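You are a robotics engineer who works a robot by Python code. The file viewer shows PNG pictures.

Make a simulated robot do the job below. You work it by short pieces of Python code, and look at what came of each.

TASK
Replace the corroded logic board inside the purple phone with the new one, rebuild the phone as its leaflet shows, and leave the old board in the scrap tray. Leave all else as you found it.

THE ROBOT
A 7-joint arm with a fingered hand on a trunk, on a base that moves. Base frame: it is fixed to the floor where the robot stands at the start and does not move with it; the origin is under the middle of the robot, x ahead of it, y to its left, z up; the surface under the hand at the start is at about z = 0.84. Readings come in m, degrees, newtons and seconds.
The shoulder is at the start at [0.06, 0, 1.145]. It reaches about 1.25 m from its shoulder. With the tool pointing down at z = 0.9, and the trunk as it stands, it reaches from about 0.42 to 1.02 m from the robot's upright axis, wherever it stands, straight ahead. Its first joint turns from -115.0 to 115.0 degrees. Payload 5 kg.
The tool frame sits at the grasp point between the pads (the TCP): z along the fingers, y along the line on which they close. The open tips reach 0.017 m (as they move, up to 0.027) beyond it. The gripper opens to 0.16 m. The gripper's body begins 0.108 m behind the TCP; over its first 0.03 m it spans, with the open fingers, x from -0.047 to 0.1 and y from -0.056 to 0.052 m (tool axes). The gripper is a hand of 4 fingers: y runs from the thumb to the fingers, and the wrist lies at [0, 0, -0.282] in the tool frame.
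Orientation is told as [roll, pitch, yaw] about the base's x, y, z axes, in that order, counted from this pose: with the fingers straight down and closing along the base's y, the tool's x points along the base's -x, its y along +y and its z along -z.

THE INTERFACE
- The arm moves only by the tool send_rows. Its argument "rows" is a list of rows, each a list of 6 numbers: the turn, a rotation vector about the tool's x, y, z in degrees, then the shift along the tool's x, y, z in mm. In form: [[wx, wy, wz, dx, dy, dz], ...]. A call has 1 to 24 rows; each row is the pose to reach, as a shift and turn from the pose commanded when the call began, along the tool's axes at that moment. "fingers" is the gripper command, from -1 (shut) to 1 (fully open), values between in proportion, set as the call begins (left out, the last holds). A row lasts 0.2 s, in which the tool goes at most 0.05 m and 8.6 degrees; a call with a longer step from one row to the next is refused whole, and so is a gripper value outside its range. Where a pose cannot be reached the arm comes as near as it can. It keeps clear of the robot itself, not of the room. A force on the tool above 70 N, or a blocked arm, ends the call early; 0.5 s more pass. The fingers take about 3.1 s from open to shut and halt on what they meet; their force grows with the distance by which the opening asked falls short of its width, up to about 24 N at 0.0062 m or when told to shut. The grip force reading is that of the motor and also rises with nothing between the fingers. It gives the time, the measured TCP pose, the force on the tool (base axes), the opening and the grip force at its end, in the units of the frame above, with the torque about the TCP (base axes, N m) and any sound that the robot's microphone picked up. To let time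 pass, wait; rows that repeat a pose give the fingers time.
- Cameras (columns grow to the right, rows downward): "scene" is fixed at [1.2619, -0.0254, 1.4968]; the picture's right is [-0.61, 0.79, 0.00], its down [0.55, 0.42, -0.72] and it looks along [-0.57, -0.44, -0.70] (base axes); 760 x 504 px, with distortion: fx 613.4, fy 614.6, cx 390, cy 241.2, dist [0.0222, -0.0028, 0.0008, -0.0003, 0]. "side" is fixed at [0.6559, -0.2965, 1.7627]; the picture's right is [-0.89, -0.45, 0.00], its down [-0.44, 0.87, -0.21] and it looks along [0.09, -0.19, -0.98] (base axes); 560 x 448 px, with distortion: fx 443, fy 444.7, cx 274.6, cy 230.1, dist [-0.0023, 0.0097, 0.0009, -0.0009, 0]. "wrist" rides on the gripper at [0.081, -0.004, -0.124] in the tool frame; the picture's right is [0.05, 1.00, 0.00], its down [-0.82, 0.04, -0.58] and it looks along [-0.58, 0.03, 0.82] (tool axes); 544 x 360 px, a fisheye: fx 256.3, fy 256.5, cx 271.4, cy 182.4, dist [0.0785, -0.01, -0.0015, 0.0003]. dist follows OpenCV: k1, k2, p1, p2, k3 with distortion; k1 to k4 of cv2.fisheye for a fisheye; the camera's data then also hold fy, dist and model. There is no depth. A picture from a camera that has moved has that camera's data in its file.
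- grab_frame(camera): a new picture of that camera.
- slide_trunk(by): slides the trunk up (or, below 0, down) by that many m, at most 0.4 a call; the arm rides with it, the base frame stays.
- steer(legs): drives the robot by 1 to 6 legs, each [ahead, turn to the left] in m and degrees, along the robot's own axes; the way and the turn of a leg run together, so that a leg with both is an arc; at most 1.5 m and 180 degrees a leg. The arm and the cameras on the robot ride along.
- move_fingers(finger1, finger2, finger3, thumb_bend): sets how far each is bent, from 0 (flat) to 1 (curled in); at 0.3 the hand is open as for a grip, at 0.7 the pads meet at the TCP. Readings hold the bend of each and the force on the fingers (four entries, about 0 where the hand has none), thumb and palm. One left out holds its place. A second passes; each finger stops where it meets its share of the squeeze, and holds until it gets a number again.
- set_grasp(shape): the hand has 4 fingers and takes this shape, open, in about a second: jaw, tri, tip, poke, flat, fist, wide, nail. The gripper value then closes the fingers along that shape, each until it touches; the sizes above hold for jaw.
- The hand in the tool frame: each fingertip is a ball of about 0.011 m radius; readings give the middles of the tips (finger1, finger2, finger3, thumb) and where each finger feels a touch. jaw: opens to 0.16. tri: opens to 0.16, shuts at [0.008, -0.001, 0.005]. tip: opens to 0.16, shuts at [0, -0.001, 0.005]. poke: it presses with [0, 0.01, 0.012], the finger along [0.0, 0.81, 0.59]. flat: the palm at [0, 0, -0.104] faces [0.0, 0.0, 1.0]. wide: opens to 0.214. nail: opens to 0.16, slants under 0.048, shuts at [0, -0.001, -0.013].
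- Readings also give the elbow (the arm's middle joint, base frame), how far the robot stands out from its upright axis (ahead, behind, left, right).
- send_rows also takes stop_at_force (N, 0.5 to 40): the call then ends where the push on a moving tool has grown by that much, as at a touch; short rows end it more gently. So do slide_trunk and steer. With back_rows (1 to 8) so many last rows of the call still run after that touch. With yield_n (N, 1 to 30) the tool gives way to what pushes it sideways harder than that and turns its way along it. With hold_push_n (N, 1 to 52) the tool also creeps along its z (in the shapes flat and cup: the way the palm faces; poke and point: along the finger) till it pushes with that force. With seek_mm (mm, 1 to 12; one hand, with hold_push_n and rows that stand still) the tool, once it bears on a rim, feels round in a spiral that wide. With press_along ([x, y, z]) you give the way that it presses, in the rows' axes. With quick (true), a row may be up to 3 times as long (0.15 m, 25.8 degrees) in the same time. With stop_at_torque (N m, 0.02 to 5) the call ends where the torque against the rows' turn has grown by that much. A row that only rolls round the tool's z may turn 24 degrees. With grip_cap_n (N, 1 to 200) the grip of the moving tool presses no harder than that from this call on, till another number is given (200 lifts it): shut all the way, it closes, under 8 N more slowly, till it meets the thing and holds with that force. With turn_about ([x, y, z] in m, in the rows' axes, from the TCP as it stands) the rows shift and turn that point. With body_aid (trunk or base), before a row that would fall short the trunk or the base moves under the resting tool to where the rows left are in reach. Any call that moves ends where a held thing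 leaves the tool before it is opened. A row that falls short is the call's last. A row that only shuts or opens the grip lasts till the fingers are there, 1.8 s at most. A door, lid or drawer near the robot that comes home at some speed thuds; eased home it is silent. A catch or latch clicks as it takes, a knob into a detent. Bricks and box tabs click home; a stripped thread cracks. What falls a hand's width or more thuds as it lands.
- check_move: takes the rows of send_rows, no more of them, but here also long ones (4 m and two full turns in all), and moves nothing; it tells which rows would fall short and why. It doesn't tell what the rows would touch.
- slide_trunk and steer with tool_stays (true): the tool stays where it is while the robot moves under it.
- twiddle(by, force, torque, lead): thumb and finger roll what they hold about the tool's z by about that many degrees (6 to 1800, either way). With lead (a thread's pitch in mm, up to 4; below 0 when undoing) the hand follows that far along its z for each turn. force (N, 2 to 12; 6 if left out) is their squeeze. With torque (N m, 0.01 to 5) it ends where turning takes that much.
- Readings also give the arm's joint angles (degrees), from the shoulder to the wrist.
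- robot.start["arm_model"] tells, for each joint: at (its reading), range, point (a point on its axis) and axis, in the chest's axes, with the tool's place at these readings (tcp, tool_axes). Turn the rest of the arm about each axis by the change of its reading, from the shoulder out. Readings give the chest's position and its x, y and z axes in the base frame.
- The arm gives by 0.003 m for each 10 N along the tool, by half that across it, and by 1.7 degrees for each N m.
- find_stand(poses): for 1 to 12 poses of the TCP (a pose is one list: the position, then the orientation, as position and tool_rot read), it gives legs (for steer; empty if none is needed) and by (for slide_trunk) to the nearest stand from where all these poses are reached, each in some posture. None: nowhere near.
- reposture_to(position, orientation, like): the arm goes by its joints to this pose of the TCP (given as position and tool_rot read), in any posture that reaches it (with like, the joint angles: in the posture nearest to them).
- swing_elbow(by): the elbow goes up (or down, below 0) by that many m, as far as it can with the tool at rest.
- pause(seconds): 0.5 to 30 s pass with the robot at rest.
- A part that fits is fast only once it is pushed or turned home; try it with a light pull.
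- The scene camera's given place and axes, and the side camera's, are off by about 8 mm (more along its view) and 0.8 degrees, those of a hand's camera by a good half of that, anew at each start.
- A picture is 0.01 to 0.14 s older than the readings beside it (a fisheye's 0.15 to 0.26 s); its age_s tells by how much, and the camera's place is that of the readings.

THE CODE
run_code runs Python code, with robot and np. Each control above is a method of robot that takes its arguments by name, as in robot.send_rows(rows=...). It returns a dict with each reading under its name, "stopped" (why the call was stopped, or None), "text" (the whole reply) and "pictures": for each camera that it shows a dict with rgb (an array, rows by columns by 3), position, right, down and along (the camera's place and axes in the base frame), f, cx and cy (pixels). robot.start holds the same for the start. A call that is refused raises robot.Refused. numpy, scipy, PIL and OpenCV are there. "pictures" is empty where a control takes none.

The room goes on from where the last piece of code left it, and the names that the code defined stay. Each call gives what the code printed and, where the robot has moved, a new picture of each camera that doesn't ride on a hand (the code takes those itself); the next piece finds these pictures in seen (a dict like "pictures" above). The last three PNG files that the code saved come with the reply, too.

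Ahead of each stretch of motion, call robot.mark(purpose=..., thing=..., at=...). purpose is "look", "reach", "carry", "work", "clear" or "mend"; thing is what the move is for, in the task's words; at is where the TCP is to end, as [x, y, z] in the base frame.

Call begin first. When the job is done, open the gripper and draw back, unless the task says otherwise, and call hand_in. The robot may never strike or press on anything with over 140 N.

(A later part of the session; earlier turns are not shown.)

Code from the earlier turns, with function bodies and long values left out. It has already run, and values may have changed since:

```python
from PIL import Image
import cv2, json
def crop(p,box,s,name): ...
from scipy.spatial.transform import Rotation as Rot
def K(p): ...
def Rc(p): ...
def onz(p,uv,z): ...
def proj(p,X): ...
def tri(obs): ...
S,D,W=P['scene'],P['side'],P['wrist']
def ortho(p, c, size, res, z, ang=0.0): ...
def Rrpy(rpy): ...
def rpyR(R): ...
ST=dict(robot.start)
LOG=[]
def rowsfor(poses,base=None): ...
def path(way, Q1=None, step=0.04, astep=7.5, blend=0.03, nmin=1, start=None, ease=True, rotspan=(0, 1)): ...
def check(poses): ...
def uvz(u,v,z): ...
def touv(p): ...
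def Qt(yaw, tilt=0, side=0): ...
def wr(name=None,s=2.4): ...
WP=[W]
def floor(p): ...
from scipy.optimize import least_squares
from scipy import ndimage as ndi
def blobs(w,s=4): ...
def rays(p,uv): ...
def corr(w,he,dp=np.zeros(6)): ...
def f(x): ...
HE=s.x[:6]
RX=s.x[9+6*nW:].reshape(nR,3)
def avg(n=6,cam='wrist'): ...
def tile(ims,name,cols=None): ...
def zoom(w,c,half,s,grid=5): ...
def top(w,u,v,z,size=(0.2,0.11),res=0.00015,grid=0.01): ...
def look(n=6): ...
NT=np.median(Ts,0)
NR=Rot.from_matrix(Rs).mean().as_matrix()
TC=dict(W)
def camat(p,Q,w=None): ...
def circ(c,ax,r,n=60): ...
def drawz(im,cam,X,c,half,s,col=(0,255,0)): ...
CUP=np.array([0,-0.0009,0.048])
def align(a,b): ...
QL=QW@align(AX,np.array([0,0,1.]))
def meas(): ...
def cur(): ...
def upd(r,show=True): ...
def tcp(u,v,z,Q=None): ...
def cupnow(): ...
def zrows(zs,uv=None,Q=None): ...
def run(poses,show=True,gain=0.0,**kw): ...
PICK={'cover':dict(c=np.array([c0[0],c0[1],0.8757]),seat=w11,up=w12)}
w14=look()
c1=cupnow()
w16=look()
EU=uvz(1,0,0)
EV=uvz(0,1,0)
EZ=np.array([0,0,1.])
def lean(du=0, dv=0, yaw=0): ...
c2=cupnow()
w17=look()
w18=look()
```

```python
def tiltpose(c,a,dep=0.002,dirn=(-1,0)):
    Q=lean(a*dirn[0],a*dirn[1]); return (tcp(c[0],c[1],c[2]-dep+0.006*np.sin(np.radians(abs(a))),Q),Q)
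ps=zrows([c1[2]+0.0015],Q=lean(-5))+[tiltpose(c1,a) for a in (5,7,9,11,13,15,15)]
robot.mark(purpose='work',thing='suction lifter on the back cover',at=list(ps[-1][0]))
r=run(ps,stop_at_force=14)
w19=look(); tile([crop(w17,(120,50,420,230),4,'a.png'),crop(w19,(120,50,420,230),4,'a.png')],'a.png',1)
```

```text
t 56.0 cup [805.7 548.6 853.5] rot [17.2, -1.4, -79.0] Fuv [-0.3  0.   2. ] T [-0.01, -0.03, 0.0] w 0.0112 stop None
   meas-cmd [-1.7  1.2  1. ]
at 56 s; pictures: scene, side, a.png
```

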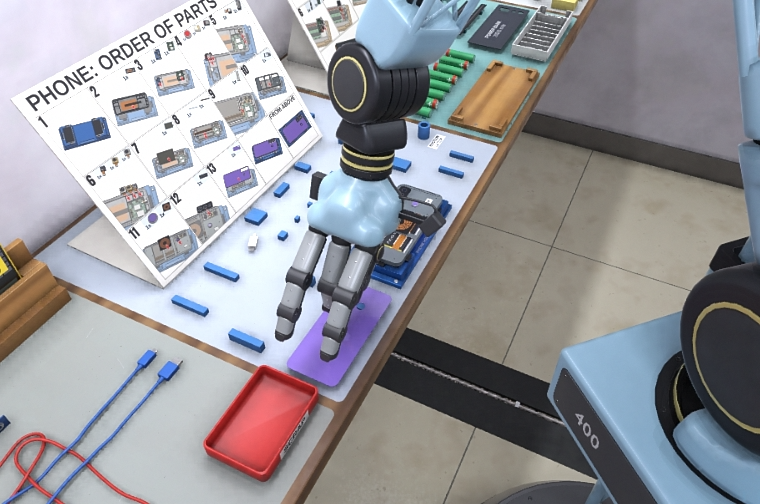

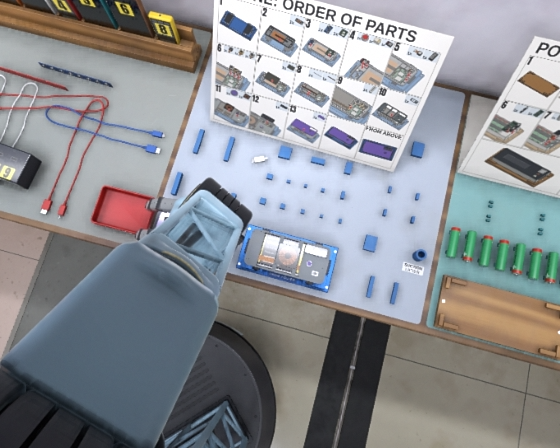

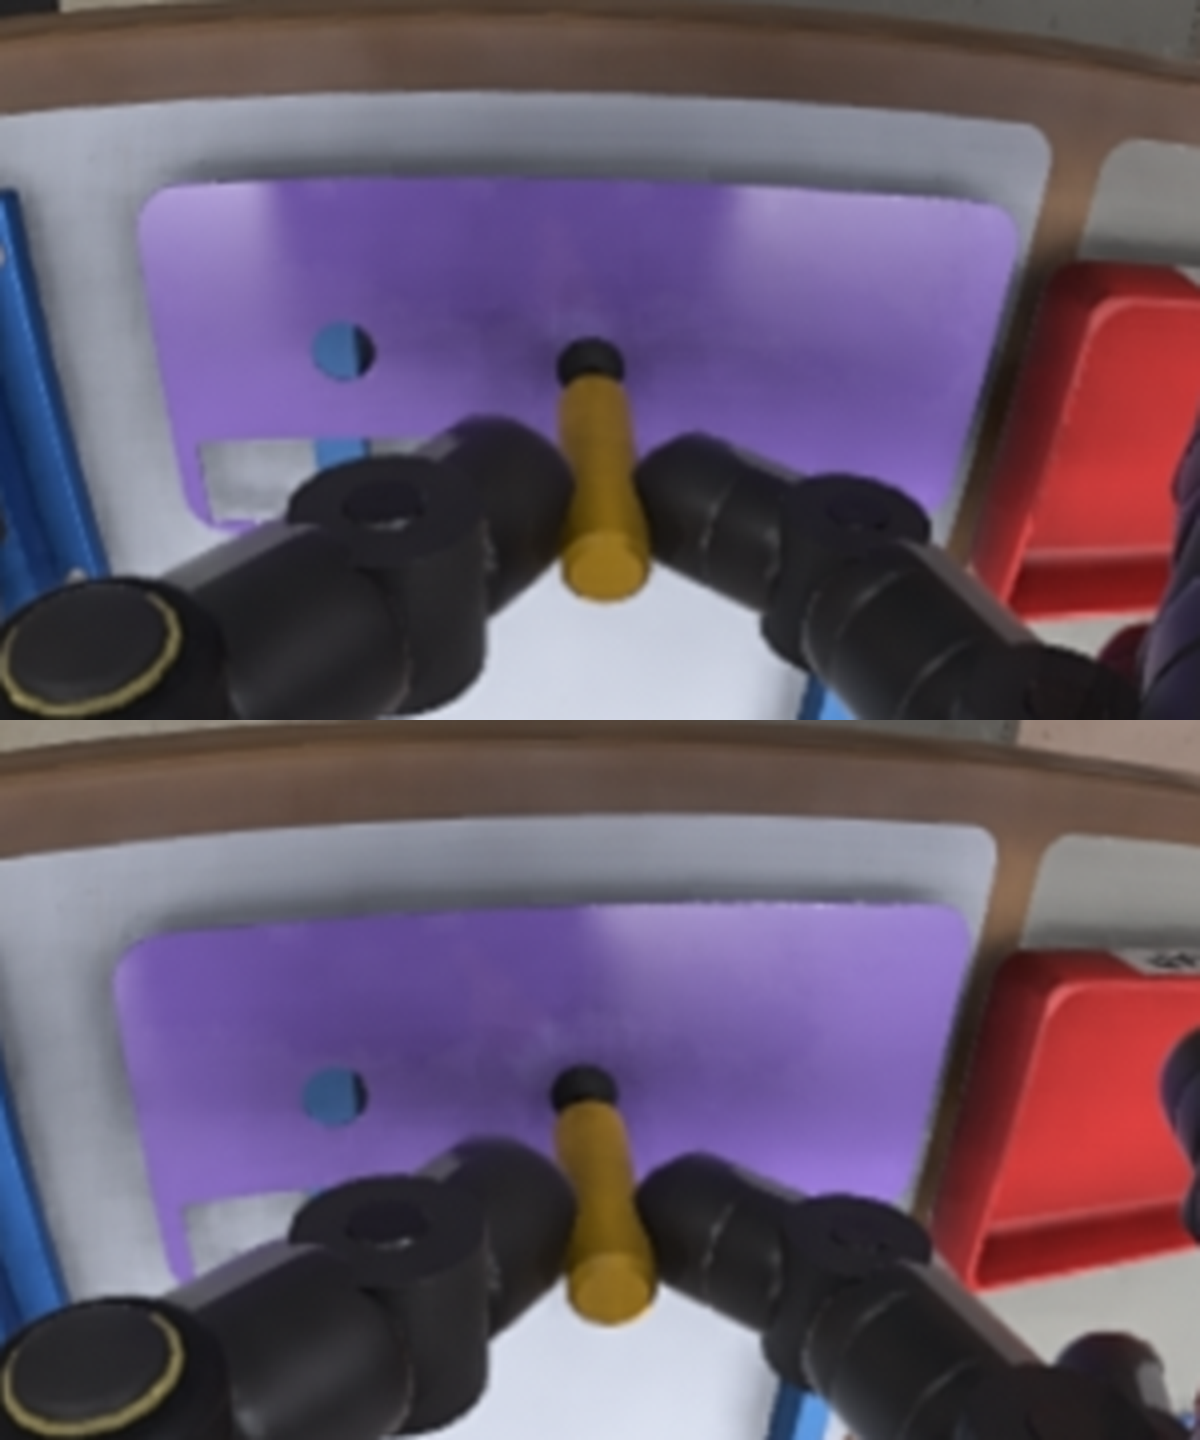

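```python
robot.mark(purpose='clear',thing='back cover of the purple phone',at=list(tcp(c1[0],c1[1],c1[2]+0.006,lean(-15))))
r=run(zrows([c1[2]+0.002,c1[2]+0.006],Q=lean(-15)))
w20=look(); tile([crop(w19,(120,50,420,230),4,'a.png'),crop(w20,(120,50,420,230),4,'a.png')],'a.png',1)
```

```text
t 56.9 cup [805.9 548.8 858.7] rot [17.2, -1.4, -79.0] Fuv [-0.1 -0.3  0.3] T [0.02, -0.04, 0.03] w 0.0112 stop None
   meas-cmd [-1.7  1.4  0.3]
at 57 s; pictures: scene, side, a.png
```

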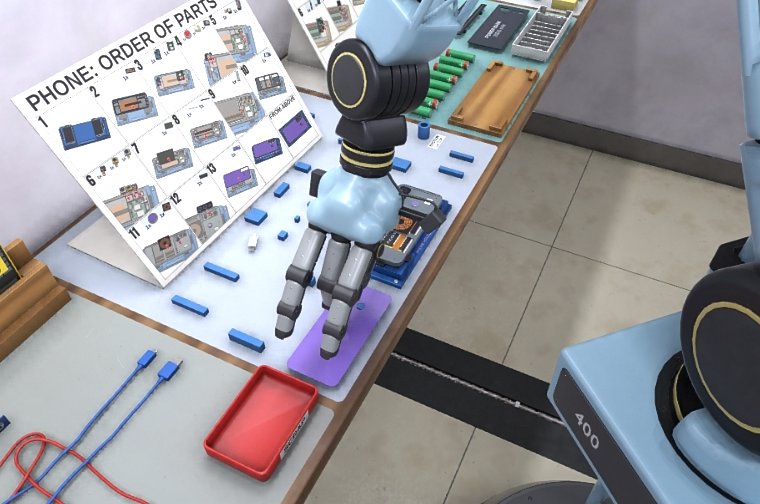

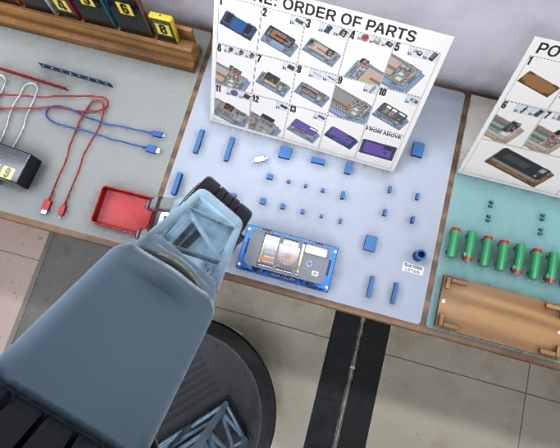

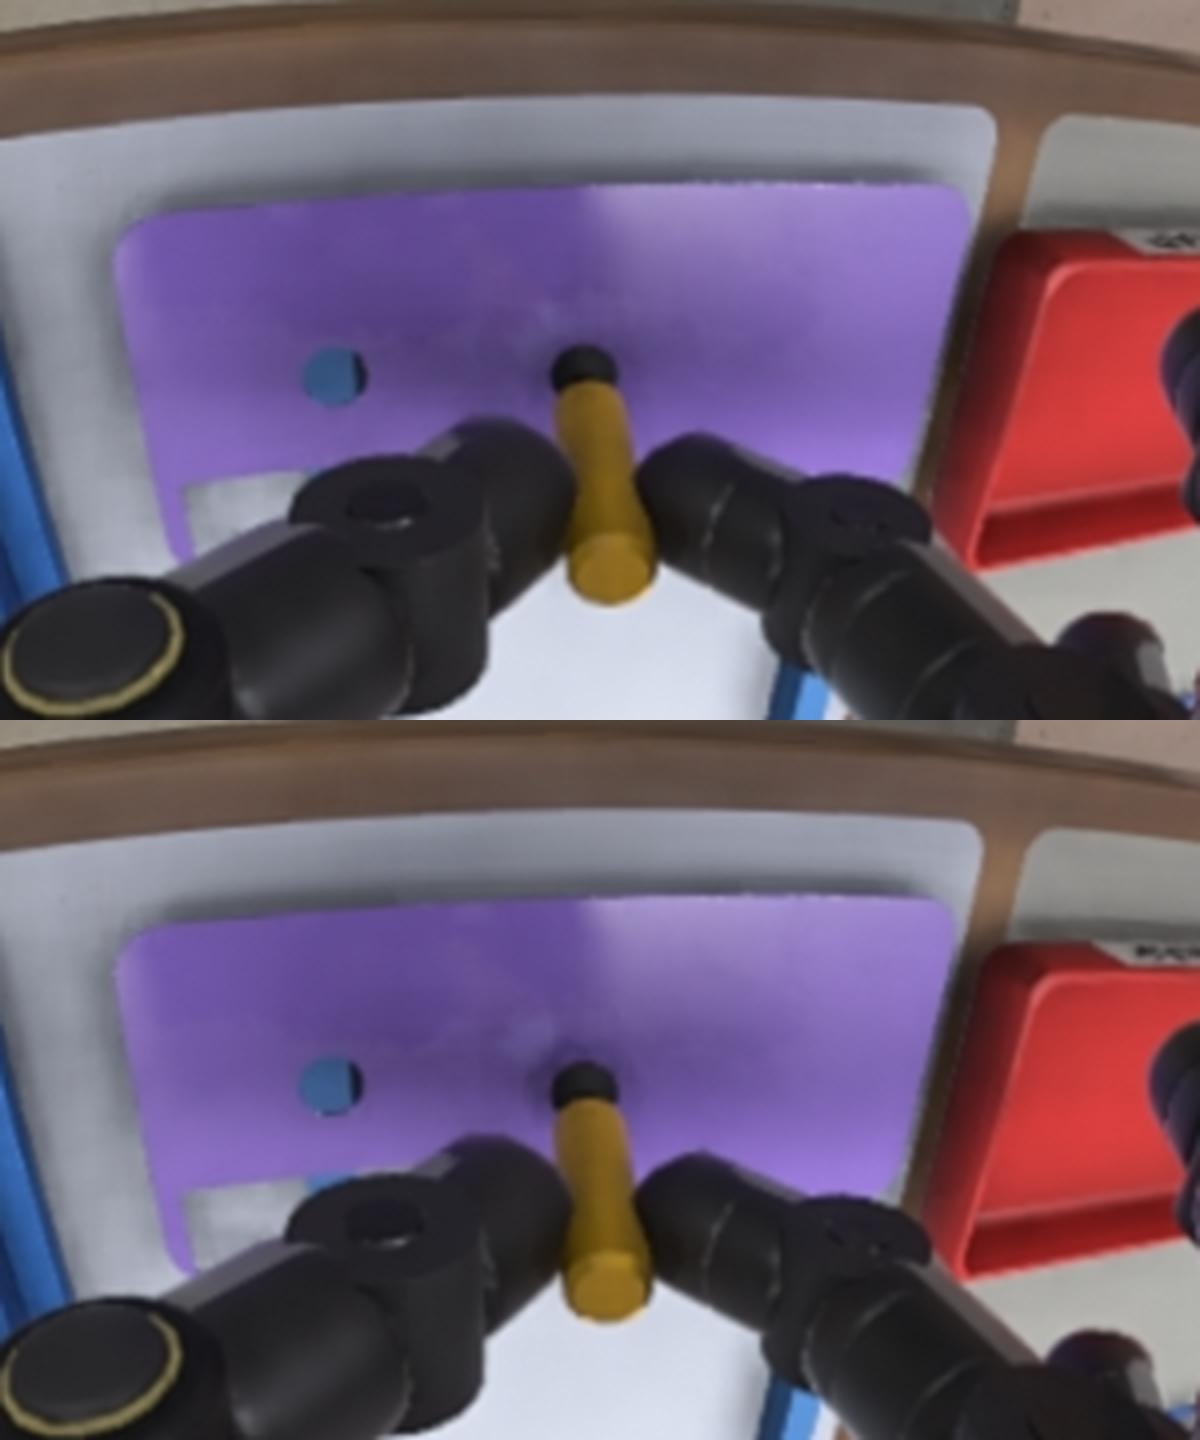

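```python
PICK['cover'].update(rest=c1.copy(),restpic=w14)
t=tcp(0.552,0.588,0.897)
robot.mark(purpose='reach',thing='camera glass of the phone',at=list(tcp(0.548,0.585,0.877)))
run(path([tcp(c1[0]-0.01,c1[1],0.905,lean(-12)),tcp(0.60,0.58,0.91),t],QL,step=0.04))
w21=look(10); crop(w21,(0,0,544,360),2.5,'a.png')
Image.fromarray(top(w21,0.602,0.56,0.873,(0.19,0.10),0.000125)).save('b.png')
Image.fromarray(top(w14,0.602,0.56,0.873,(0.19,0.10),0.000125)).save('c.png')
```

```text
t 60.3 cup [550.2 586.8 898.7] rot [1.9, -1.3, -78.8] Fuv [-0.3 -0.4 -0.7] T [0.01, 0.02, 0.0] w 0.0103 stop None
   meas-cmd [-1.3 -0.9  1.7]
at 60 s; pictures: scene, side, a.png, b.png, c.png
```

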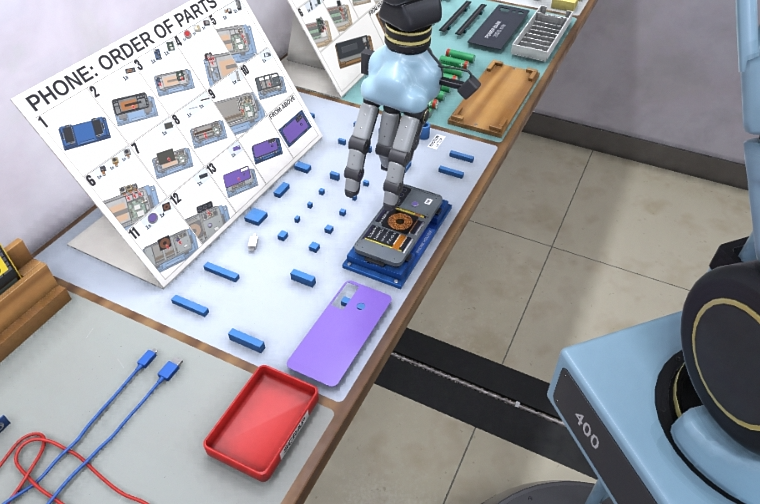

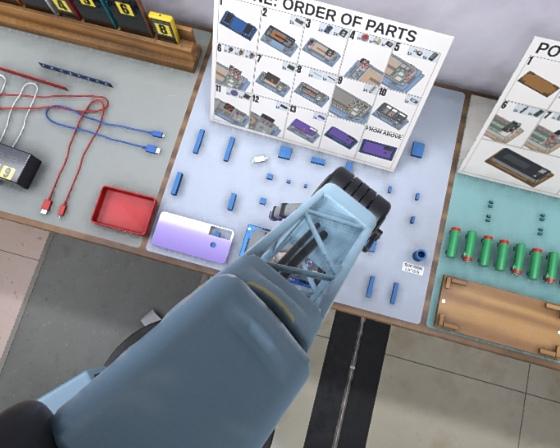

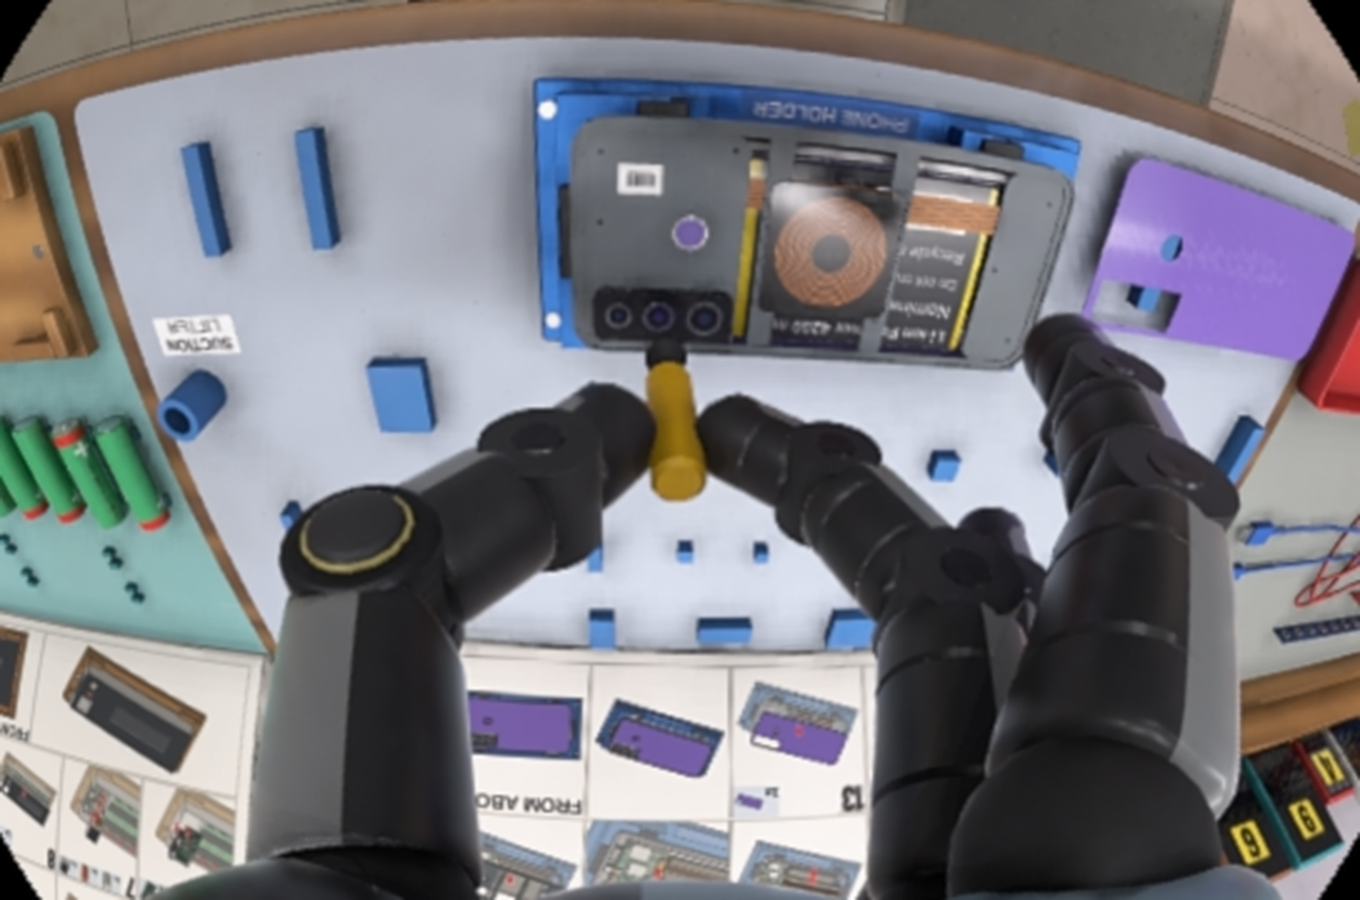

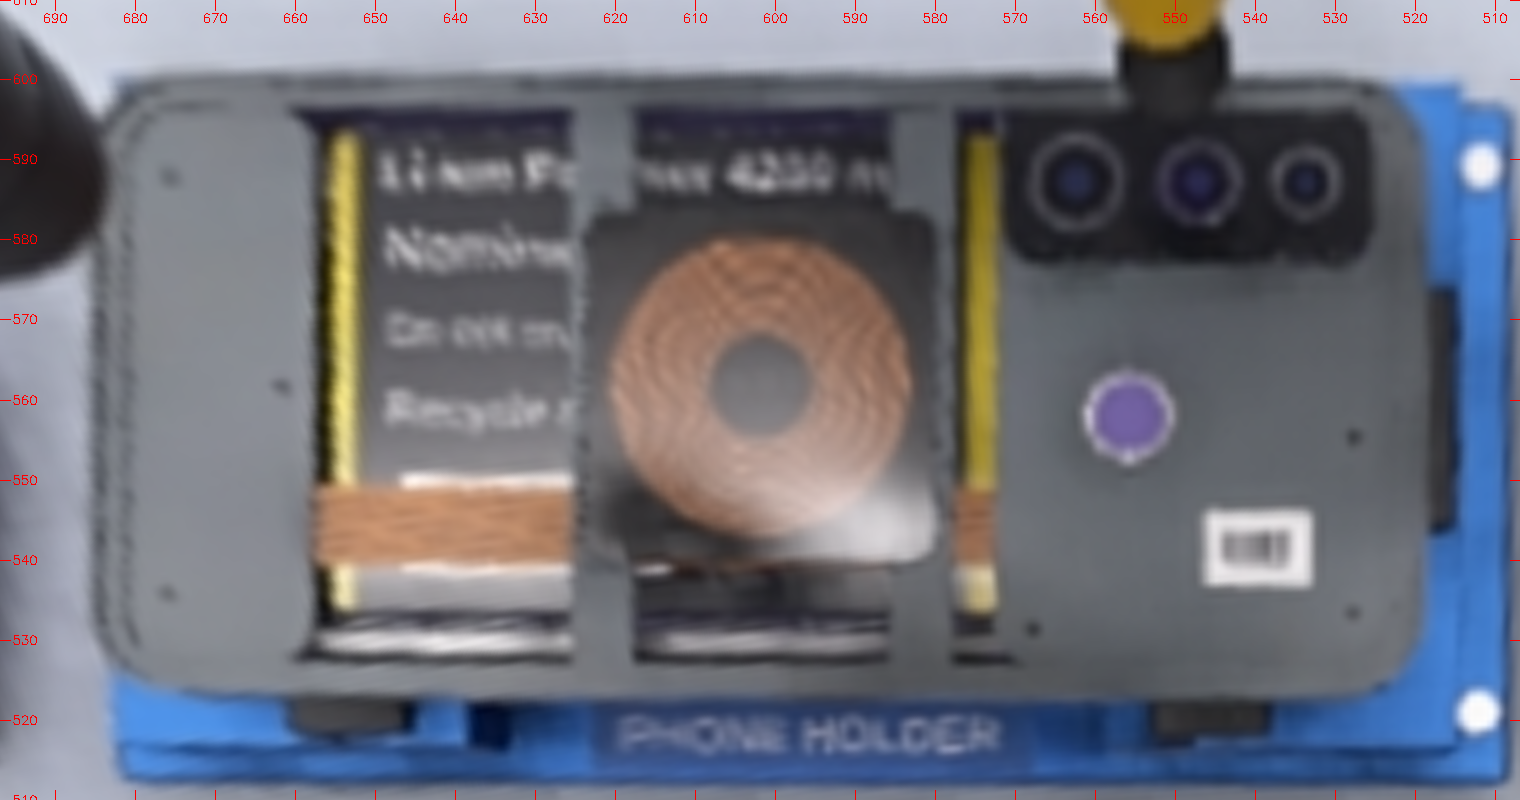

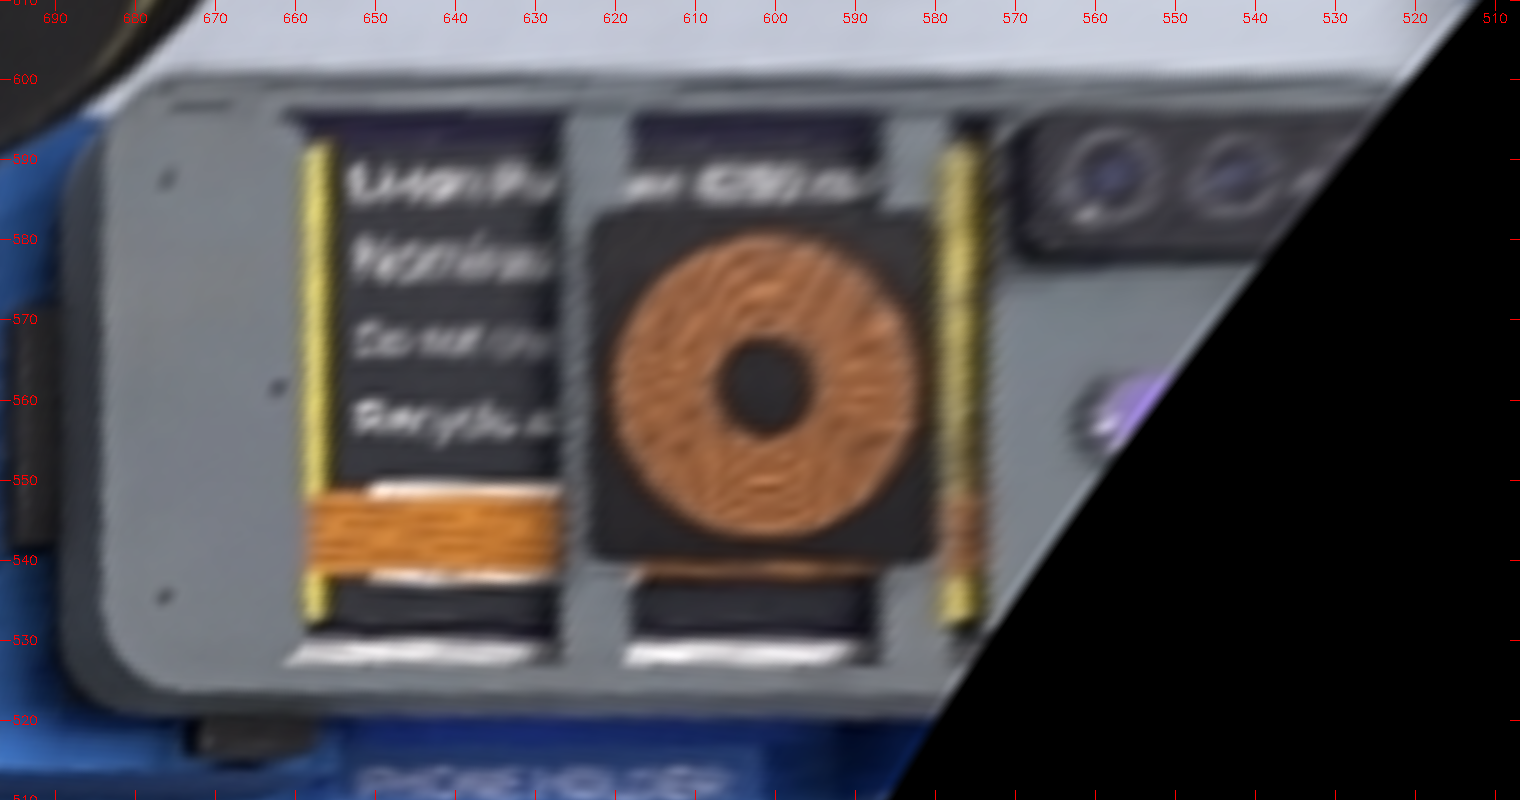

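```python
print([(l['clock'],l['bend']) for l in LOG[-16:]]); print(ST['fingertips'],ST['finger forces'])
# box models of the rests
SZ={0:(10,58),1:(10,58),2:(25,32),3:(26,26),4:(28,12),5:(12,24),6:(10,52),7:(10,37),8:(10,56),9:(10,56),10:(25,32),11:(10,44),12:(10,44),13:(6,12),14:(6,12),15:(6,12),16:(6,12),17:(12,10),18:(6,6),19:(5,5),20:(6,6),21:(6,14),22:(11,11),23:(9,9),24:(7,7),25:(5,5),26:(5,7)}
ZM=0.842
BX=np.array([[*touv(RX[i])[:2],SZ[i][0]/1000,SZ[i][1]/1000,2*(RX[i][2]-ZM)] for i in range(27)]); BX[13,:2]=[0.4275,0.7595]
_t=np.linspace(-.5,.5,4); _g=np.array([[a,b,c] for a in _t for b in _t for c in (0,1) if abs(a)==.5 or abs(b)==.5])
def sil(cam,b):
    X=np.outer(b[0]+_g[:,0]*b[2],EU)+np.outer(b[1]+_g[:,1]*b[3],EV)+np.outer(ZM+_g[:,2]*b[4],EZ)
    uv=proj(cam,X); from scipy.spatial import ConvexHull
    h=uv[ConvexHull(uv).vertices]; x,y=h.T; x1,y1=np.roll(x,-1),np.roll(y,-1); cr=x*y1-x1*y; A=cr.sum()/2
    return np.array([((x+x1)*cr).sum()/(6*A),((y+y1)*cr).sum()/(6*A),abs(A)]),h
def blobs2(w,s=4):
    im=cv2.resize(w['rgb'],None,fx=s,fy=s,interpolation=cv2.INTER_CUBIC).astype(float)
    m=((im[...,2]-im[...,0])/(im[...,2]+im[...,0]+10)>0.22)&(im[...,2]>45)&(im[...,1]>im[...,0]+8)
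    lab,n=ndi.label(m); out=[]
    for i,sl in enumerate(ndi.find_objects(lab)):
        sl=tuple(slice(max(q.start-4*s,0),q.stop+4*s) for q in sl); mk=lab[sl]==i+1; a=mk.sum()
        if a<10*s*s or a>1500*s*s or sl[0].start==0 or sl[1].start==0 or sl[0].stop>360*s or sl[1].stop>544*s: continue
        d=ndi.distance_transform_edt(~mk); ring=(d>1.8*s)&(d<3*s); R=im[sl][...,0]; bg=np.median(R[ring])
        if (R[ring]<0.62*bg).mean()>0.015 or bg<90 or (np.abs(im[sl][...,1]-R)[ring]>28).mean()>0.03: continue
        fg=ndi.grey_erosion(R,size=(2*s+1,2*s+1)); mk2=(d<1.8*s)&(R<(bg+np.minimum(fg,np.percentile(R[mk],70)))/2)
        yy,xx=np.nonzero(mk2); out.append(((xx.mean()+sl[1].start+.5)/s-.5,(yy.mean()+sl[0].start+.5)/s-.5,len(yy)/s/s))
    return np.array(out).reshape(-1,3)
def match(w,cam):
    bl=blobs2(w); out=[]
    for i in range(27):
        c=(np.array([*uvz(*BX[i,:2],ZM)])-cam['position'])@Rc(cam)
        if c[2]<0.03 or not len(bl): continue
        q,_=sil(cam,BX[i]); d=np.linalg.norm(bl[:,:2]-q[:2],axis=1); k=d.argmin()
        if d[k]<4 and 0.6<bl[k,2]/q[2]<1.6: out.append((i,*bl[k]))
    return np.array(out).reshape(-1,4)
def rawpose(w):
    raw=w.get('raw',w); Q=Rc(raw)@NR.T; return raw['position']-Q@NT,Q
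MS=[match(w,camat(*rawpose(w))) for w in WP]; print([len(m) for m in MS])
```

```text
[(33.2, [0.05, 0.64, 0.05, 0.64]), (34.8, [0.16, 0.69, 0.16, 0.68]), (36.4, [0.18, 0.69, 0.18, 0.68]), (39.4, [0.18, 0.69, 0.18, 0.68]), (41.4, [0.18, 0.69, 0.18, 0.68]), (42.2, [0.18, 0.69, 0.18, 0.68]), (44.0, [0.18, 0.69, 0.18, 0.68]), (47.3, [0.18, 0.69, 0.18, 0.68]), (49.1, [0.18, 0.69, 0.18, 0.68]), (49.8, [0.18, 0.69, 0.18, 0.68]), (51.4, [0.18, 0.69, 0.18, 0.68]), (52.8, [0.18, 0.69, 0.18, 0.68]), (53.9, [0.17, 0.68, 0.17, 0.68]), (56.0, [0.27, 0.68, 0.27, 0.68]), (56.9, [0.28, 0.68, 0.28, 0.68]), (60.3, [0.28, 0.68, 0.28, 0.68])]
[[0.0298, 0.0939, 0.005], [0.0001, 0.0152, 0.0066], [-0.0295, 0.0938, 0.005], [-0.0004, -0.016, 0.0038]] [0.0, 8.8, 0.0, 0.1, 9.0, 0.0]
[22, 19, 1, 16, 17, 10, 9, 8, 9, 11, 11, 11, 11, 9, 9, 9, 10, 9, 9, 7, 7, 7]
at 60 s; pictures: none, as the robot has not moved
```

```python
for l in LOG[-14:]: print(l['clock'],l['finger_force'],l['finger forces'],l['width'],l['fingertips'][1],l['fingertips'][3],l.get('touch'))
print(LOG[-3]['text'])
use=[j for j in range(len(WP)) if len(MS[j])>=5]
def campose(p,Q,he):
    c=dict(W); c['position']=p+Q@(NT+NR@he[:3]); c['right'],c['down'],c['along']=(Q@NR@Rot.from_rotvec(he[3:]).as_matrix()).T; return c
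RP=[rawpose(w) for w in WP]
def unpack(x): return x[:6],x[6:9],x[9:9+135].reshape(27,5),x[144:].reshape(len(use),6)
def f(x):
    he,sh,B,dp=unpack(x); r=[]
    for k,j in enumerate(use):
        p,Q=RP[j]; cam=campose(p+dp[k,:3]+(sh if j<3 else 0),Rot.from_rotvec(dp[k,3:]).as_matrix()@Q,he)
        for m in MS[j]:
            q,_=sil(cam,B[int(m[0])]); r+=[(q[0]-m[1])/0.2,(q[1]-m[2])/0.2,(np.sqrt(q[2])-np.sqrt(m[3]))/0.35]
    return np.r_[r,he[:3]/0.004,he[3:]/0.008,sh/0.003,((B-BX)/[0.005,0.005,0.0015,0.0015,0.001]).ravel(),(dp/([0.0008]*3+[0.003]*3)).ravel()]
x0=np.r_[HE,0,0,0,BX.ravel(),np.zeros(6*len(use))]
n=len(f(x0)); Jp=np.zeros((n,len(x0)),bool); row=0
for k,j in enumerate(use):
    for m in MS[j]:
        Jp[row:row+3,:9]=True; Jp[row:row+3,9+5*int(m[0]):14+5*int(m[0])]=True; Jp[row:row+3,144+6*k:150+6*k]=True; row+=3
Jp[row:,:]=np.eye(len(x0),dtype=bool)
import time; t0=time.time()
s=least_squares(f,x0,jac_sparsity=Jp,loss='soft_l1',x_scale=0.001,max_nfev=12,tr_options=dict(atol=1e-10,btol=1e-10,maxiter=2000)); print(time.time()-t0,np.sqrt(np.mean(s.fun[:row]**2)))
he,sh,B,dp=unpack(s.x); print(he[:3]*1000,np.degrees(he[3:]),sh*1000); print(np.c_[np.arange(27),B*1000].round(1))
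for k,j in enumerate(use):
    p,Q=RP[j]; pv,Qv=p+dp[k,:3],Rot.from_rotvec(dp[k,3:]).as_matrix()@Q; pc,Qc=WP[j]['tcp']
    print(j,'vis-read',(touv(dp[k,:3])*1000).round(1),np.degrees(dp[k,3:]).round(2),'vis-cmd',(touv(pv-pc)*1000).round(1),Rot.from_matrix(Qv@Qc.T).as_rotvec(degrees=True).round(2))
```

```text
36.4 23.5 [0.0, 20.5, 0.1, 0.0, 20.5, 0.1] 0.0112 [-0.0001, 0.0138, 0.005] [0.0006, -0.0148, 0.0035] [None, [0.0003, 0.0071, 0.0048], None, [0.0, -0.0062, 0.003]]
39.4 23.9 [0.0, 20.6, 0.0, 0.0, 20.5, 0.1] 0.0112 [-0.0001, 0.0138, 0.005] [0.0006, -0.0148, 0.0035] [None, [-0.0005, 0.0071, 0.0055], None, [-0.0007, -0.0059, 0.0035]]
41.4 23.6 [0.0, 21.3, 0.0, 0.0, 21.4, 0.0] 0.0113 [-0.0001, 0.0138, 0.005] [0.0006, -0.0148, 0.0035] [None, [-0.0009, 0.0074, 0.0047], None, [-0.0009, -0.0058, 0.0033]]
42.2 24.3 [0.0, 20.0, 0.0, 0.0, 19.7, 0.0] 0.0113 [-0.0001, 0.0138, 0.005] [0.0006, -0.0148, 0.0035] [None, [-0.0005, 0.007, 0.0051], None, [-0.0005, -0.0061, 0.0028]]
44.0 23.8 [0.0, 20.4, 0.0, 0.1, 20.3, 0.1] 0.0113 [-0.0001, 0.0138, 0.005] [0.0006, -0.0148, 0.0035] [None, [-0.0011, 0.0072, 0.0046], None, [-0.001, -0.0057, 0.0031]]
47.3 24.2 [0.0, 20.2, 0.0, 0.0, 20.3, 0.0] 0.0112 [-0.0001, 0.0138, 0.005] [0.0006, -0.0148, 0.0035] [None, [-0.0011, 0.0073, 0.0049], None, [-0.0007, -0.0063, 0.0036]]
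49.1 24.0 [0.0, 20.7, 0.0, 0.0, 20.9, 0.0] 0.0113 [-0.0001, 0.0138, 0.005] [0.0006, -0.0148, 0.0035] [None, [-0.0016, 0.0075, 0.0048], None, [-0.0013, -0.0059, 0.0027]]
49.8 24.0 [0.0, 20.6, 0.0, 0.1, 20.6, 0.1] 0.0113 [-0.0001, 0.0138, 0.005] [0.0006, -0.0148, 0.0035] [None, [-0.0021, 0.0074, 0.0046], None, [-0.001, -0.0059, 0.0028]]
51.4 23.8 [0.0, 21.5, 0.0, 0.0, 21.6, 0.0] 0.0113 [-0.0001, 0.0138, 0.005] [0.0006, -0.0148, 0.0035] [None, [-0.0007, 0.0069, 0.005], None, [-0.0014, -0.0059, 0.003]]
52.8 23.9 [0.0, 22.8, 0.0, 0.0, 21.5, 0.1] 0.0114 [-0.0004, 0.0156, 0.0043] [0.0006, -0.0148, 0.0035] [None, [-0.0011, 0.0071, 0.0047], None, [-0.0012, -0.0066, 0.0031]]
53.9 11.1 [0.1, 9.8, 0.0, 0.0, 9.9, 0.0] 0.0109 [-0.0004, 0.0156, 0.0043] [0.0011, -0.0146, 0.0039] [None, [-0.001, 0.0066, 0.005], None, [-0.0014, -0.0065, 0.0037]]
56.0 24.2 [0.0, 20.2, 0.0, 0.1, 20.0, 0.1] 0.0112 [-0.0004, 0.0156, 0.0043] [-0.0003, -0.015, 0.0032] [None, [-0.0013, 0.0079, 0.0053], None, [-0.0013, -0.0052, 0.0034]]
56.9 10.8 [0.1, 9.5, 0.1, 0.0, 9.5, 0.0] 0.0112 [-0.0004, 0.0156, 0.0043] [0.0, -0.016, 0.0023] [None, [-0.0015, 0.0066, 0.0045], None, [-0.0006, -0.0055, 0.0036]]
60.3 11.2 [0.0, 8.8, 0.0, 0.1, 9.0, 0.0] 0.0103 [0.0001, 0.0152, 0.0066] [-0.0004, -0.016, 0.0038] [None, [-0.0022, 0.0063, 0.0043], None, [-0.0013, -0.0063, 0.0033]]
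clock: 56.0
position: [0.8853, -0.3792, 0.8996]
tool_rot: [17.2, -1.4, -79.0]
force: [-0.3, -0.1, 2.0]
ft_torque: [-0.01, -0.03, 0.0]
width: 0.0112
finger_force: 24.2
shape: tip
bend: [0.27, 0.68, 0.27, 0.68]
finger forces: [0.0, 20.2, 0.0, 0.1, 20.0, 0.1]
fingertips: [[0.0299, 0.0944, 0.0049], [-0.0004, 0.0156, 0.0043], [-0.0304, 0.0938, 0.0049], [-0.0003, -0.015, 0.0032]]
touch: [-, [-0.0013, 0.0079, 0.0053], -, [-0.0013, -0.0052, 0.0034]]
joint angles: [94.1, 27.7, 32.8, 134.8, 5.0, 25.3, -112.5]
elbow: [0.728, -0.1646, 1.568]
joints allow a turn about the tool's z of: [340.0, -80.0]
trunk travel left (down, up): [-0.499, 0.491]
robot x, y, heading: [0.8174, 0.0932, -32.6]
stands out: [0.417, 0.31, 0.35, 0.473]
chest position: [0.8128, 0.0889, 1.1454]
chest axes: [[0.8418, -0.5398, 0.0004], [0.5398, 0.8418, 0.0034], [-0.0022, -0.0027, 1.0]]
stops so far: 1
31.727558851242065 0.3428409206613824
[ 2.0088 -1.6664 -3.0576] [ 0.1845  0.1895 -0.318 ] [ 0.1874 -1.2203  1.4061]
[[  0.  856.6 760.2  10.1  57.7   7. ]
 [  1.  786.7 760.4   9.9  56.7   7.4]
 [  2.  387.  865.4  24.4  31.7   8.4]
 [  3.  665.5 785.2  26.3  26.2   8.7]
 [  4.  591.8 784.1  28.6  12.5   8.6]
 [  5.  523.8 785.5  13.8  25.1   8.5]
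 [  6.  872.9 654.4  10.4  51.9  10.9]
 [  7.  747.2 646.   10.2  36.8  11.9]
 [  8.  857.7 547.8  10.7  55.9   7.4]
 [  9.  757.5 547.9  10.5  56.    7.3]
 [ 10.  442.2 635.6  24.9  31.7   7.9]
 [ 11.  422.6 547.3   8.9  43.8   7.7]
 [ 12.  372.4 547.3   8.9  43.7   7.6]
 [ 13.  426.9 760.3   6.4  11.7   9. ]
 [ 14.  366.9 760.3   6.6  11.8   8.6]
 [ 15.  426.9 707.4   6.2  12.   11.1]
 [ 16.  367.  707.4   6.7  12.   10.5]
 [ 17.  683.9 721.7  12.9  10.3   8. ]
 [ 18.  641.9 721.5   7.2   5.7   7.9]
 [ 19.  603.9 721.7   6.1   5.9   8. ]
 [ 20.  566.  721.4   7.1   6.5   8.2]
 [ 21.  522.  721.4   6.8  15.   11.3]
 [ 22.  684.  665.2  12.   11.6   8. ]
 [ 23.  640.  665.   10.    9.6   8.2]
 [ 24.  596.1 664.9   7.6   7.8   8.2]
 [ 25.  555.  665.5   6.2   5.4   8.3]
 [ 26.  514.3 665.4   5.9   7.5   8.5]]
0 vis-read [ 0.1 -0.1 -0.1] [0.13 0.07 0.07] vis-cmd [ 1.  -0.8  0.3] [ 0.15  0.09 -0.01]
1 vis-read [-0.1  0.2  0.2] [-0.03 -0.08  0.01] vis-cmd [0.5 0.7 0.3] [-0.03  0.01  0.04]
3 vis-read [-0.1  0.8 -0.5] [ 0.12 -0.01 -0.01] vis-cmd [-0.3  0.9 -0.9] [ 0.07  0.06 -0.05]
4 vis-read [0.6 0.5 0.3] [ 0.   -0.02 -0.04] vis-cmd [0.5 0.4 0.4] [-0.03 -0.06 -0.04]
5 vis-read [ 0.2  0.4 -0.6] [ 0.06 -0.01 -0.08] vis-cmd [ 0.7  0.  -0.6] [ 0.11  0.01 -0.18]
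6 vis-read [-0.5  0.7  2.2] [-0.1  -0.09 -0.05] vis-cmd [ 0.5 -0.2  2.2] [-0.01 -0.12 -0.03]
7 vis-read [-0.2 -0.1  0.1] [-0.04 -0.06 -0.13] vis-cmd [-0.3  0.4 -0.8] [-0.06 -0.    0.09]
8 vis-read [ 0.6 -0.6 -0.1] [-0.04  0.01 -0.02] vis-cmd [ 0.7  0.2 -0.5] [-0.07 -0.04  0.03]
9 vis-read [ 0.2 -0.8 -0.1] [-0.02  0.02 -0.04] vis-cmd [ 0.4 -1.  -0.6] [-0.14 -0.21  0.12]
10 vis-read [-0.4 -1.   0.7] [ 0.02 -0.02 -0.07] vis-cmd [-0.7  0.8 -0.1] [-0.01 -0.06 -0.13]
11 vis-read [-0.1  0.4 -0.1] [-0.    0.    0.03] vis-cmd [-0.6  0.8 -1.5] [ 0.08  0.31 -0.32]
12 vis-read [-1.  -0.7 -2.9] [0.03 0.   0.05] vis-cmd [-1.1  0.6 -2. ] [ 0.04  0.31 -0.32]
13 vis-read [-0.5  1.5  0.4] [-0.02  0.01  0.07] vis-cmd [-1.4  1.6 -0.5] [ 0.08  0.48 -0.29]
14 vis-read [-0.1 -0.2 -0.7] [0.03 0.03 0.02] vis-cmd [-1.6  1.6  0.2] [ 0.19  0.47 -0.31]
15 vis-read [-1.3  0.8 -1.6] [0.09 0.04 0.09] vis-cmd [-1.8  0.6 -1.5] [ 0.14  0.45 -0.32]
16 vis-read [-0.1 -0.3  0.1] [ 0.04 -0.06  0.04] vis-cmd [-0.8  1.2  1.9] [ 0.04  0.46 -0.29]
17 vis-read [ 0.7 -0.8  0.6] [-0.12  0.58  0.02] vis-cmd [-0.9  1.8  2.8] [-0.02  0.92 -0.38]
18 vis-read [ 0.5 -0.5  0.5] [-0.03  0.09 -0.  ] vis-cmd [-1.3  2.   0.1] [ 0.1   0.34 -0.31]
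19 vis-read [-0.2  0.4  0. ] [-0.05  0.06  0.  ] vis-cmd [-1.5  0.9  1.4] [0.06 0.23 0.02]
20 vis-read [ 0.3 -0.2  0.6] [-0.06  0.07  0.03] vis-cmd [-1.2  1.  -0.3] [ 0.11  0.22 -0.03]
21 vis-read [ 0.9 -0.4 -0.4] [ 0.03 -0.03  0.01] vis-cmd [-0.5 -0.3  1.4] [ 0.11  0.41 -0.19]
at 60 s; pictures: none, as the robot has not moved
```

```python
HE=he.copy(); BX=B.copy(); CT=NT+NR@HE[:3]; CR=NR@Rot.from_rotvec(HE[3:]).as_matrix(); TC['position']=CT; TC['right'],TC['down'],TC['along']=CR.T
def setcam(w,p,Q):
    w['position']=p+Q@CT; w['right'],w['down'],w['along']=(Q@CR).T; w['vis']=(p,Q)
for k,j in enumerate(use):
    p,Q=RP[j]; setcam(WP[j],p+dp[k,:3]+(sh if j<3 else 0),Rot.from_rotvec(dp[k,3:]).as_matrix()@Q)
def lifter(w,s=8):
    x0,y0=250,128; im=cv2.resize(w['rgb'][y0:215,x0:292],None,fx=s,fy=s,interpolation=cv2.INTER_CUBIC).astype(float)
    yl=np.minimum(im[...,0],im[...,1]*1.3)-im[...,2]; ref=np.median(yl[(155-y0)*s:(185-y0)*s,(265-x0)*s:(272-x0)*s])
    m=(yl>0.5*ref)&(im[...,1]>0.58*im[...,0]); m=ndi.binary_opening(m,iterations=3*s); lab,n=ndi.label(m); m=lab==lab[(170-y0)*s,(270-x0)*s]
    yy,xx=np.nonzero(m); X=(xx+.5)/s-.5+x0; Y=(yy+.5)/s-.5+y0; lo,hi=np.percentile(Y,0.3),np.percentile(Y,99.7)
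    a=(Y>lo+3)&(Y<lo+9); b=(Y<hi-3)&(Y>hi-9)
    return np.array([X[a].mean(),lo,X[b].mean(),hi])
for j in range(8,len(WP)): print(j,lifter(WP[j]).round(2))
tile([zoom(WP[j],(268,168),38,5) for j in (8,13,15,18,20,21)],'a.png',3)
```

```text
8 [267.86 143.44 270.57 197.69]
9 [267.69 143.69 270.36 198.06]
10 [267.81 143.69 270.65 198.56]
11 [267.95 143.56 270.39 197.94]
12 [267.59 143.81 270.77 198.31]
13 [267.51 144.06 270.72 198.69]
14 [267.63 144.06 270.83 198.72]
15 [267.48 144.19 270.94 198.81]
16 [267.53 144.19 271.05 199.44]
17 [268.   143.94 270.92 199.56]
18 [267.59 143.78 270.41 198.56]
19 [267.29 145.31 272.43 200.31]
20 [267.32 144.69 271.38 199.56]
21 [267.02 144.69 270.8  199.19]
at 60 s; pictures: a.png
```

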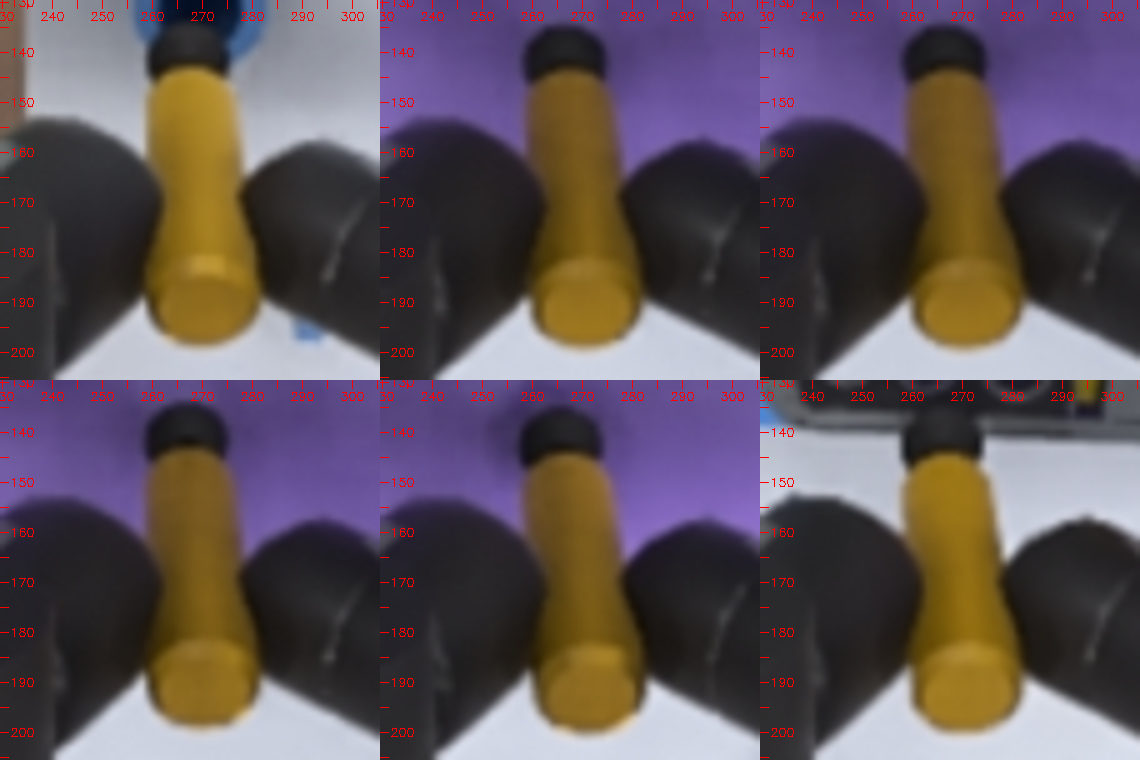

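```python
def localize(w,verbose=True):
    p,Q=rawpose(w); M=match(w,camat(p,Q)); M=np.array([m for m in M if int(m[0]) not in HID]).reshape(-1,4)
    def f(x):
        cam=camat(p+x[:3],Rot.from_rotvec(x[3:]).as_matrix()@Q); r=[]
        for m in M:
            q,_=sil(cam,BX[int(m[0])]); r+=[(q[0]-m[1])/0.12,(q[1]-m[2])/0.12]
        for X,uv in extra: r+=list((proj(cam,X)[0]-uv)/0.15)
        return np.r_[r,x[:3]/0.001,x[3:]/0.0015]
    extra=landmarks(w,camat(p,Q))
    s=least_squares(f,np.zeros(6),loss='soft_l1',x_scale=0.001); pv,Qv=p+s.x[:3],Rot.from_rotvec(s.x[3:]).as_matrix()@Q
    setcam(w,pv,Qv); pc,Qc=w['tcp']; w['off']=touv(pv+Qv@CUP-pc-Qc@CUP)
    L=lifter(w); w['L']=L; w['cupt']=onz(TC,(L[0]-0.55,L[1]-1.74),CUPZ)[0]; w['cup']=touv(pv+Qv@w['cupt']); w['cmd']=touv(pc+Qc@CUP)
    if verbose: print('  loc n=%d+%d rms %.2f'%(len(M),len(extra),np.sqrt(np.mean(s.fun[:-6]**2)) if len(s.fun)>6 else 0),'cmd',(w['cmd']*1000).round(1),'vis-cmd',(w['off']*1000).round(2),Rot.from_matrix(Qv@Qc.T).as_rotvec(degrees=True).round(2),'cup',(w['cup']*1000).round(1),'L',L.round(1))
    return w
HID={8,9}; CUPZ=0.0485
def landmarks(w,cam): return []
def look(n=8):
    p=avg(n); p['tcp']=cur(); p['raw']={k:p[k] for k in ('position','right','down','along')}; WP.append(p); return localize(p)
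for j in range(9,22): localize(WP[j])
im=top(w21,0.56,0.56,0.873,(0.10,0.09),0.0001)
def mk(im,u0,v0,res,u,v,r=0.006,col=(0,255,0)):
    h,wd=im.shape[:2]; cv2.circle(im,(int(wd/2-(u-u0)/res),int(h/2-(v-v0)/res)),int(r/res),col,1)
mk(im,0.56,0.56,0.0001,0.5655,0.5685); Image.fromarray(im).save('a.png')
```

```text
loc n=10+0 rms 0.39 cmd [602.6 559.6 881.9] vis-cmd [ 0.55 -0.93 -0.61] [-0.16 -0.21  0.13] cup [603.  559.1 880.8] L [267.7 143.7 270.4 198.1]
  loc n=10+0 rms 0.53 cmd [603.6 559.1 875.9] vis-cmd [-0.65  0.84 -0.17] [-0.03 -0.05 -0.14] cup [602.8 560.4 875.3] L [267.8 143.7 270.7 198.6]
  loc n=10+0 rms 0.34 cmd [603.6 559.1 877.9] vis-cmd [-0.84  0.69 -1.45] [ 0.1   0.3  -0.32] cup [602.7 560.1 876. ] L [268.  143.6 270.4 197.9]
  loc n=10+0 rms 0.57 cmd [603.6 559.1 885.9] vis-cmd [-1.3   0.66 -1.89] [ 0.08  0.32 -0.36] cup [602.  560.3 883.5] L [267.6 143.8 270.8 198.3]
  loc n=9+0 rms 0.38 cmd [807.8 547.5 859. ] vis-cmd [-1.8   1.49 -0.4 ] [ 0.11  0.48 -0.3 ] cup [805.7 549.8 858.1] L [267.5 144.1 270.7 198.7]
  loc n=9+0 rms 0.39 cmd [807.8 547.5 852.4] vis-cmd [-1.98  1.37  0.03] [ 0.16  0.46 -0.31] cup [805.6 549.7 852. ] L [267.6 144.1 270.8 198.7]
  loc n=9+0 rms 0.41 cmd [807.8 547.5 855.4] vis-cmd [-2.26  0.45 -1.74] [ 0.09  0.44 -0.31] cup [805.2 548.8 853.2] L [267.5 144.2 270.9 198.8]
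  loc n=10+0 rms 0.44 cmd [807.8 547.5 849.9] vis-cmd [-1.14  1.09  1.91] [ 0.03  0.45 -0.29] cup [806.3 549.5 851.3] L [267.5 144.2 271.1 199.4]
  loc n=9+0 rms 0.30 cmd [807.8 547.5 849.9] vis-cmd [-1.61  1.56  2.69] [ 0.05  1.01 -0.38] cup [806.2 549.7 852.1] L [268.  143.9 270.9 199.6]
  loc n=9+0 rms 0.30 cmd [807.8 547.5 856.4] vis-cmd [-1.54  1.81  0.17] [ 0.12  0.34 -0.31] cup [806.  549.9 856.1] L [267.6 143.8 270.4 198.6]
  loc n=7+0 rms 0.53 cmd [807.8 547.5 852. ] vis-cmd [-1.69  0.83  1.39] [0.08 0.23 0.02] cup [805.8 550.2 852.8] L [267.3 145.3 272.4 200.3]
  loc n=7+0 rms 0.35 cmd [807.8 547.5 858.4] vis-cmd [-1.25  0.92 -0.18] [ 0.15  0.23 -0.04] cup [806.2 549.7 857.7] L [267.3 144.7 271.4 199.6]
  loc n=7+0 rms 0.70 cmd [552. 588. 897.] vis-cmd [-0.75 -0.51  1.41] [ 0.09  0.45 -0.2 ] cup [550.6 588.8 897.9] L [267.  144.7 270.8 199.2]
at 60 s; pictures: a.png
```

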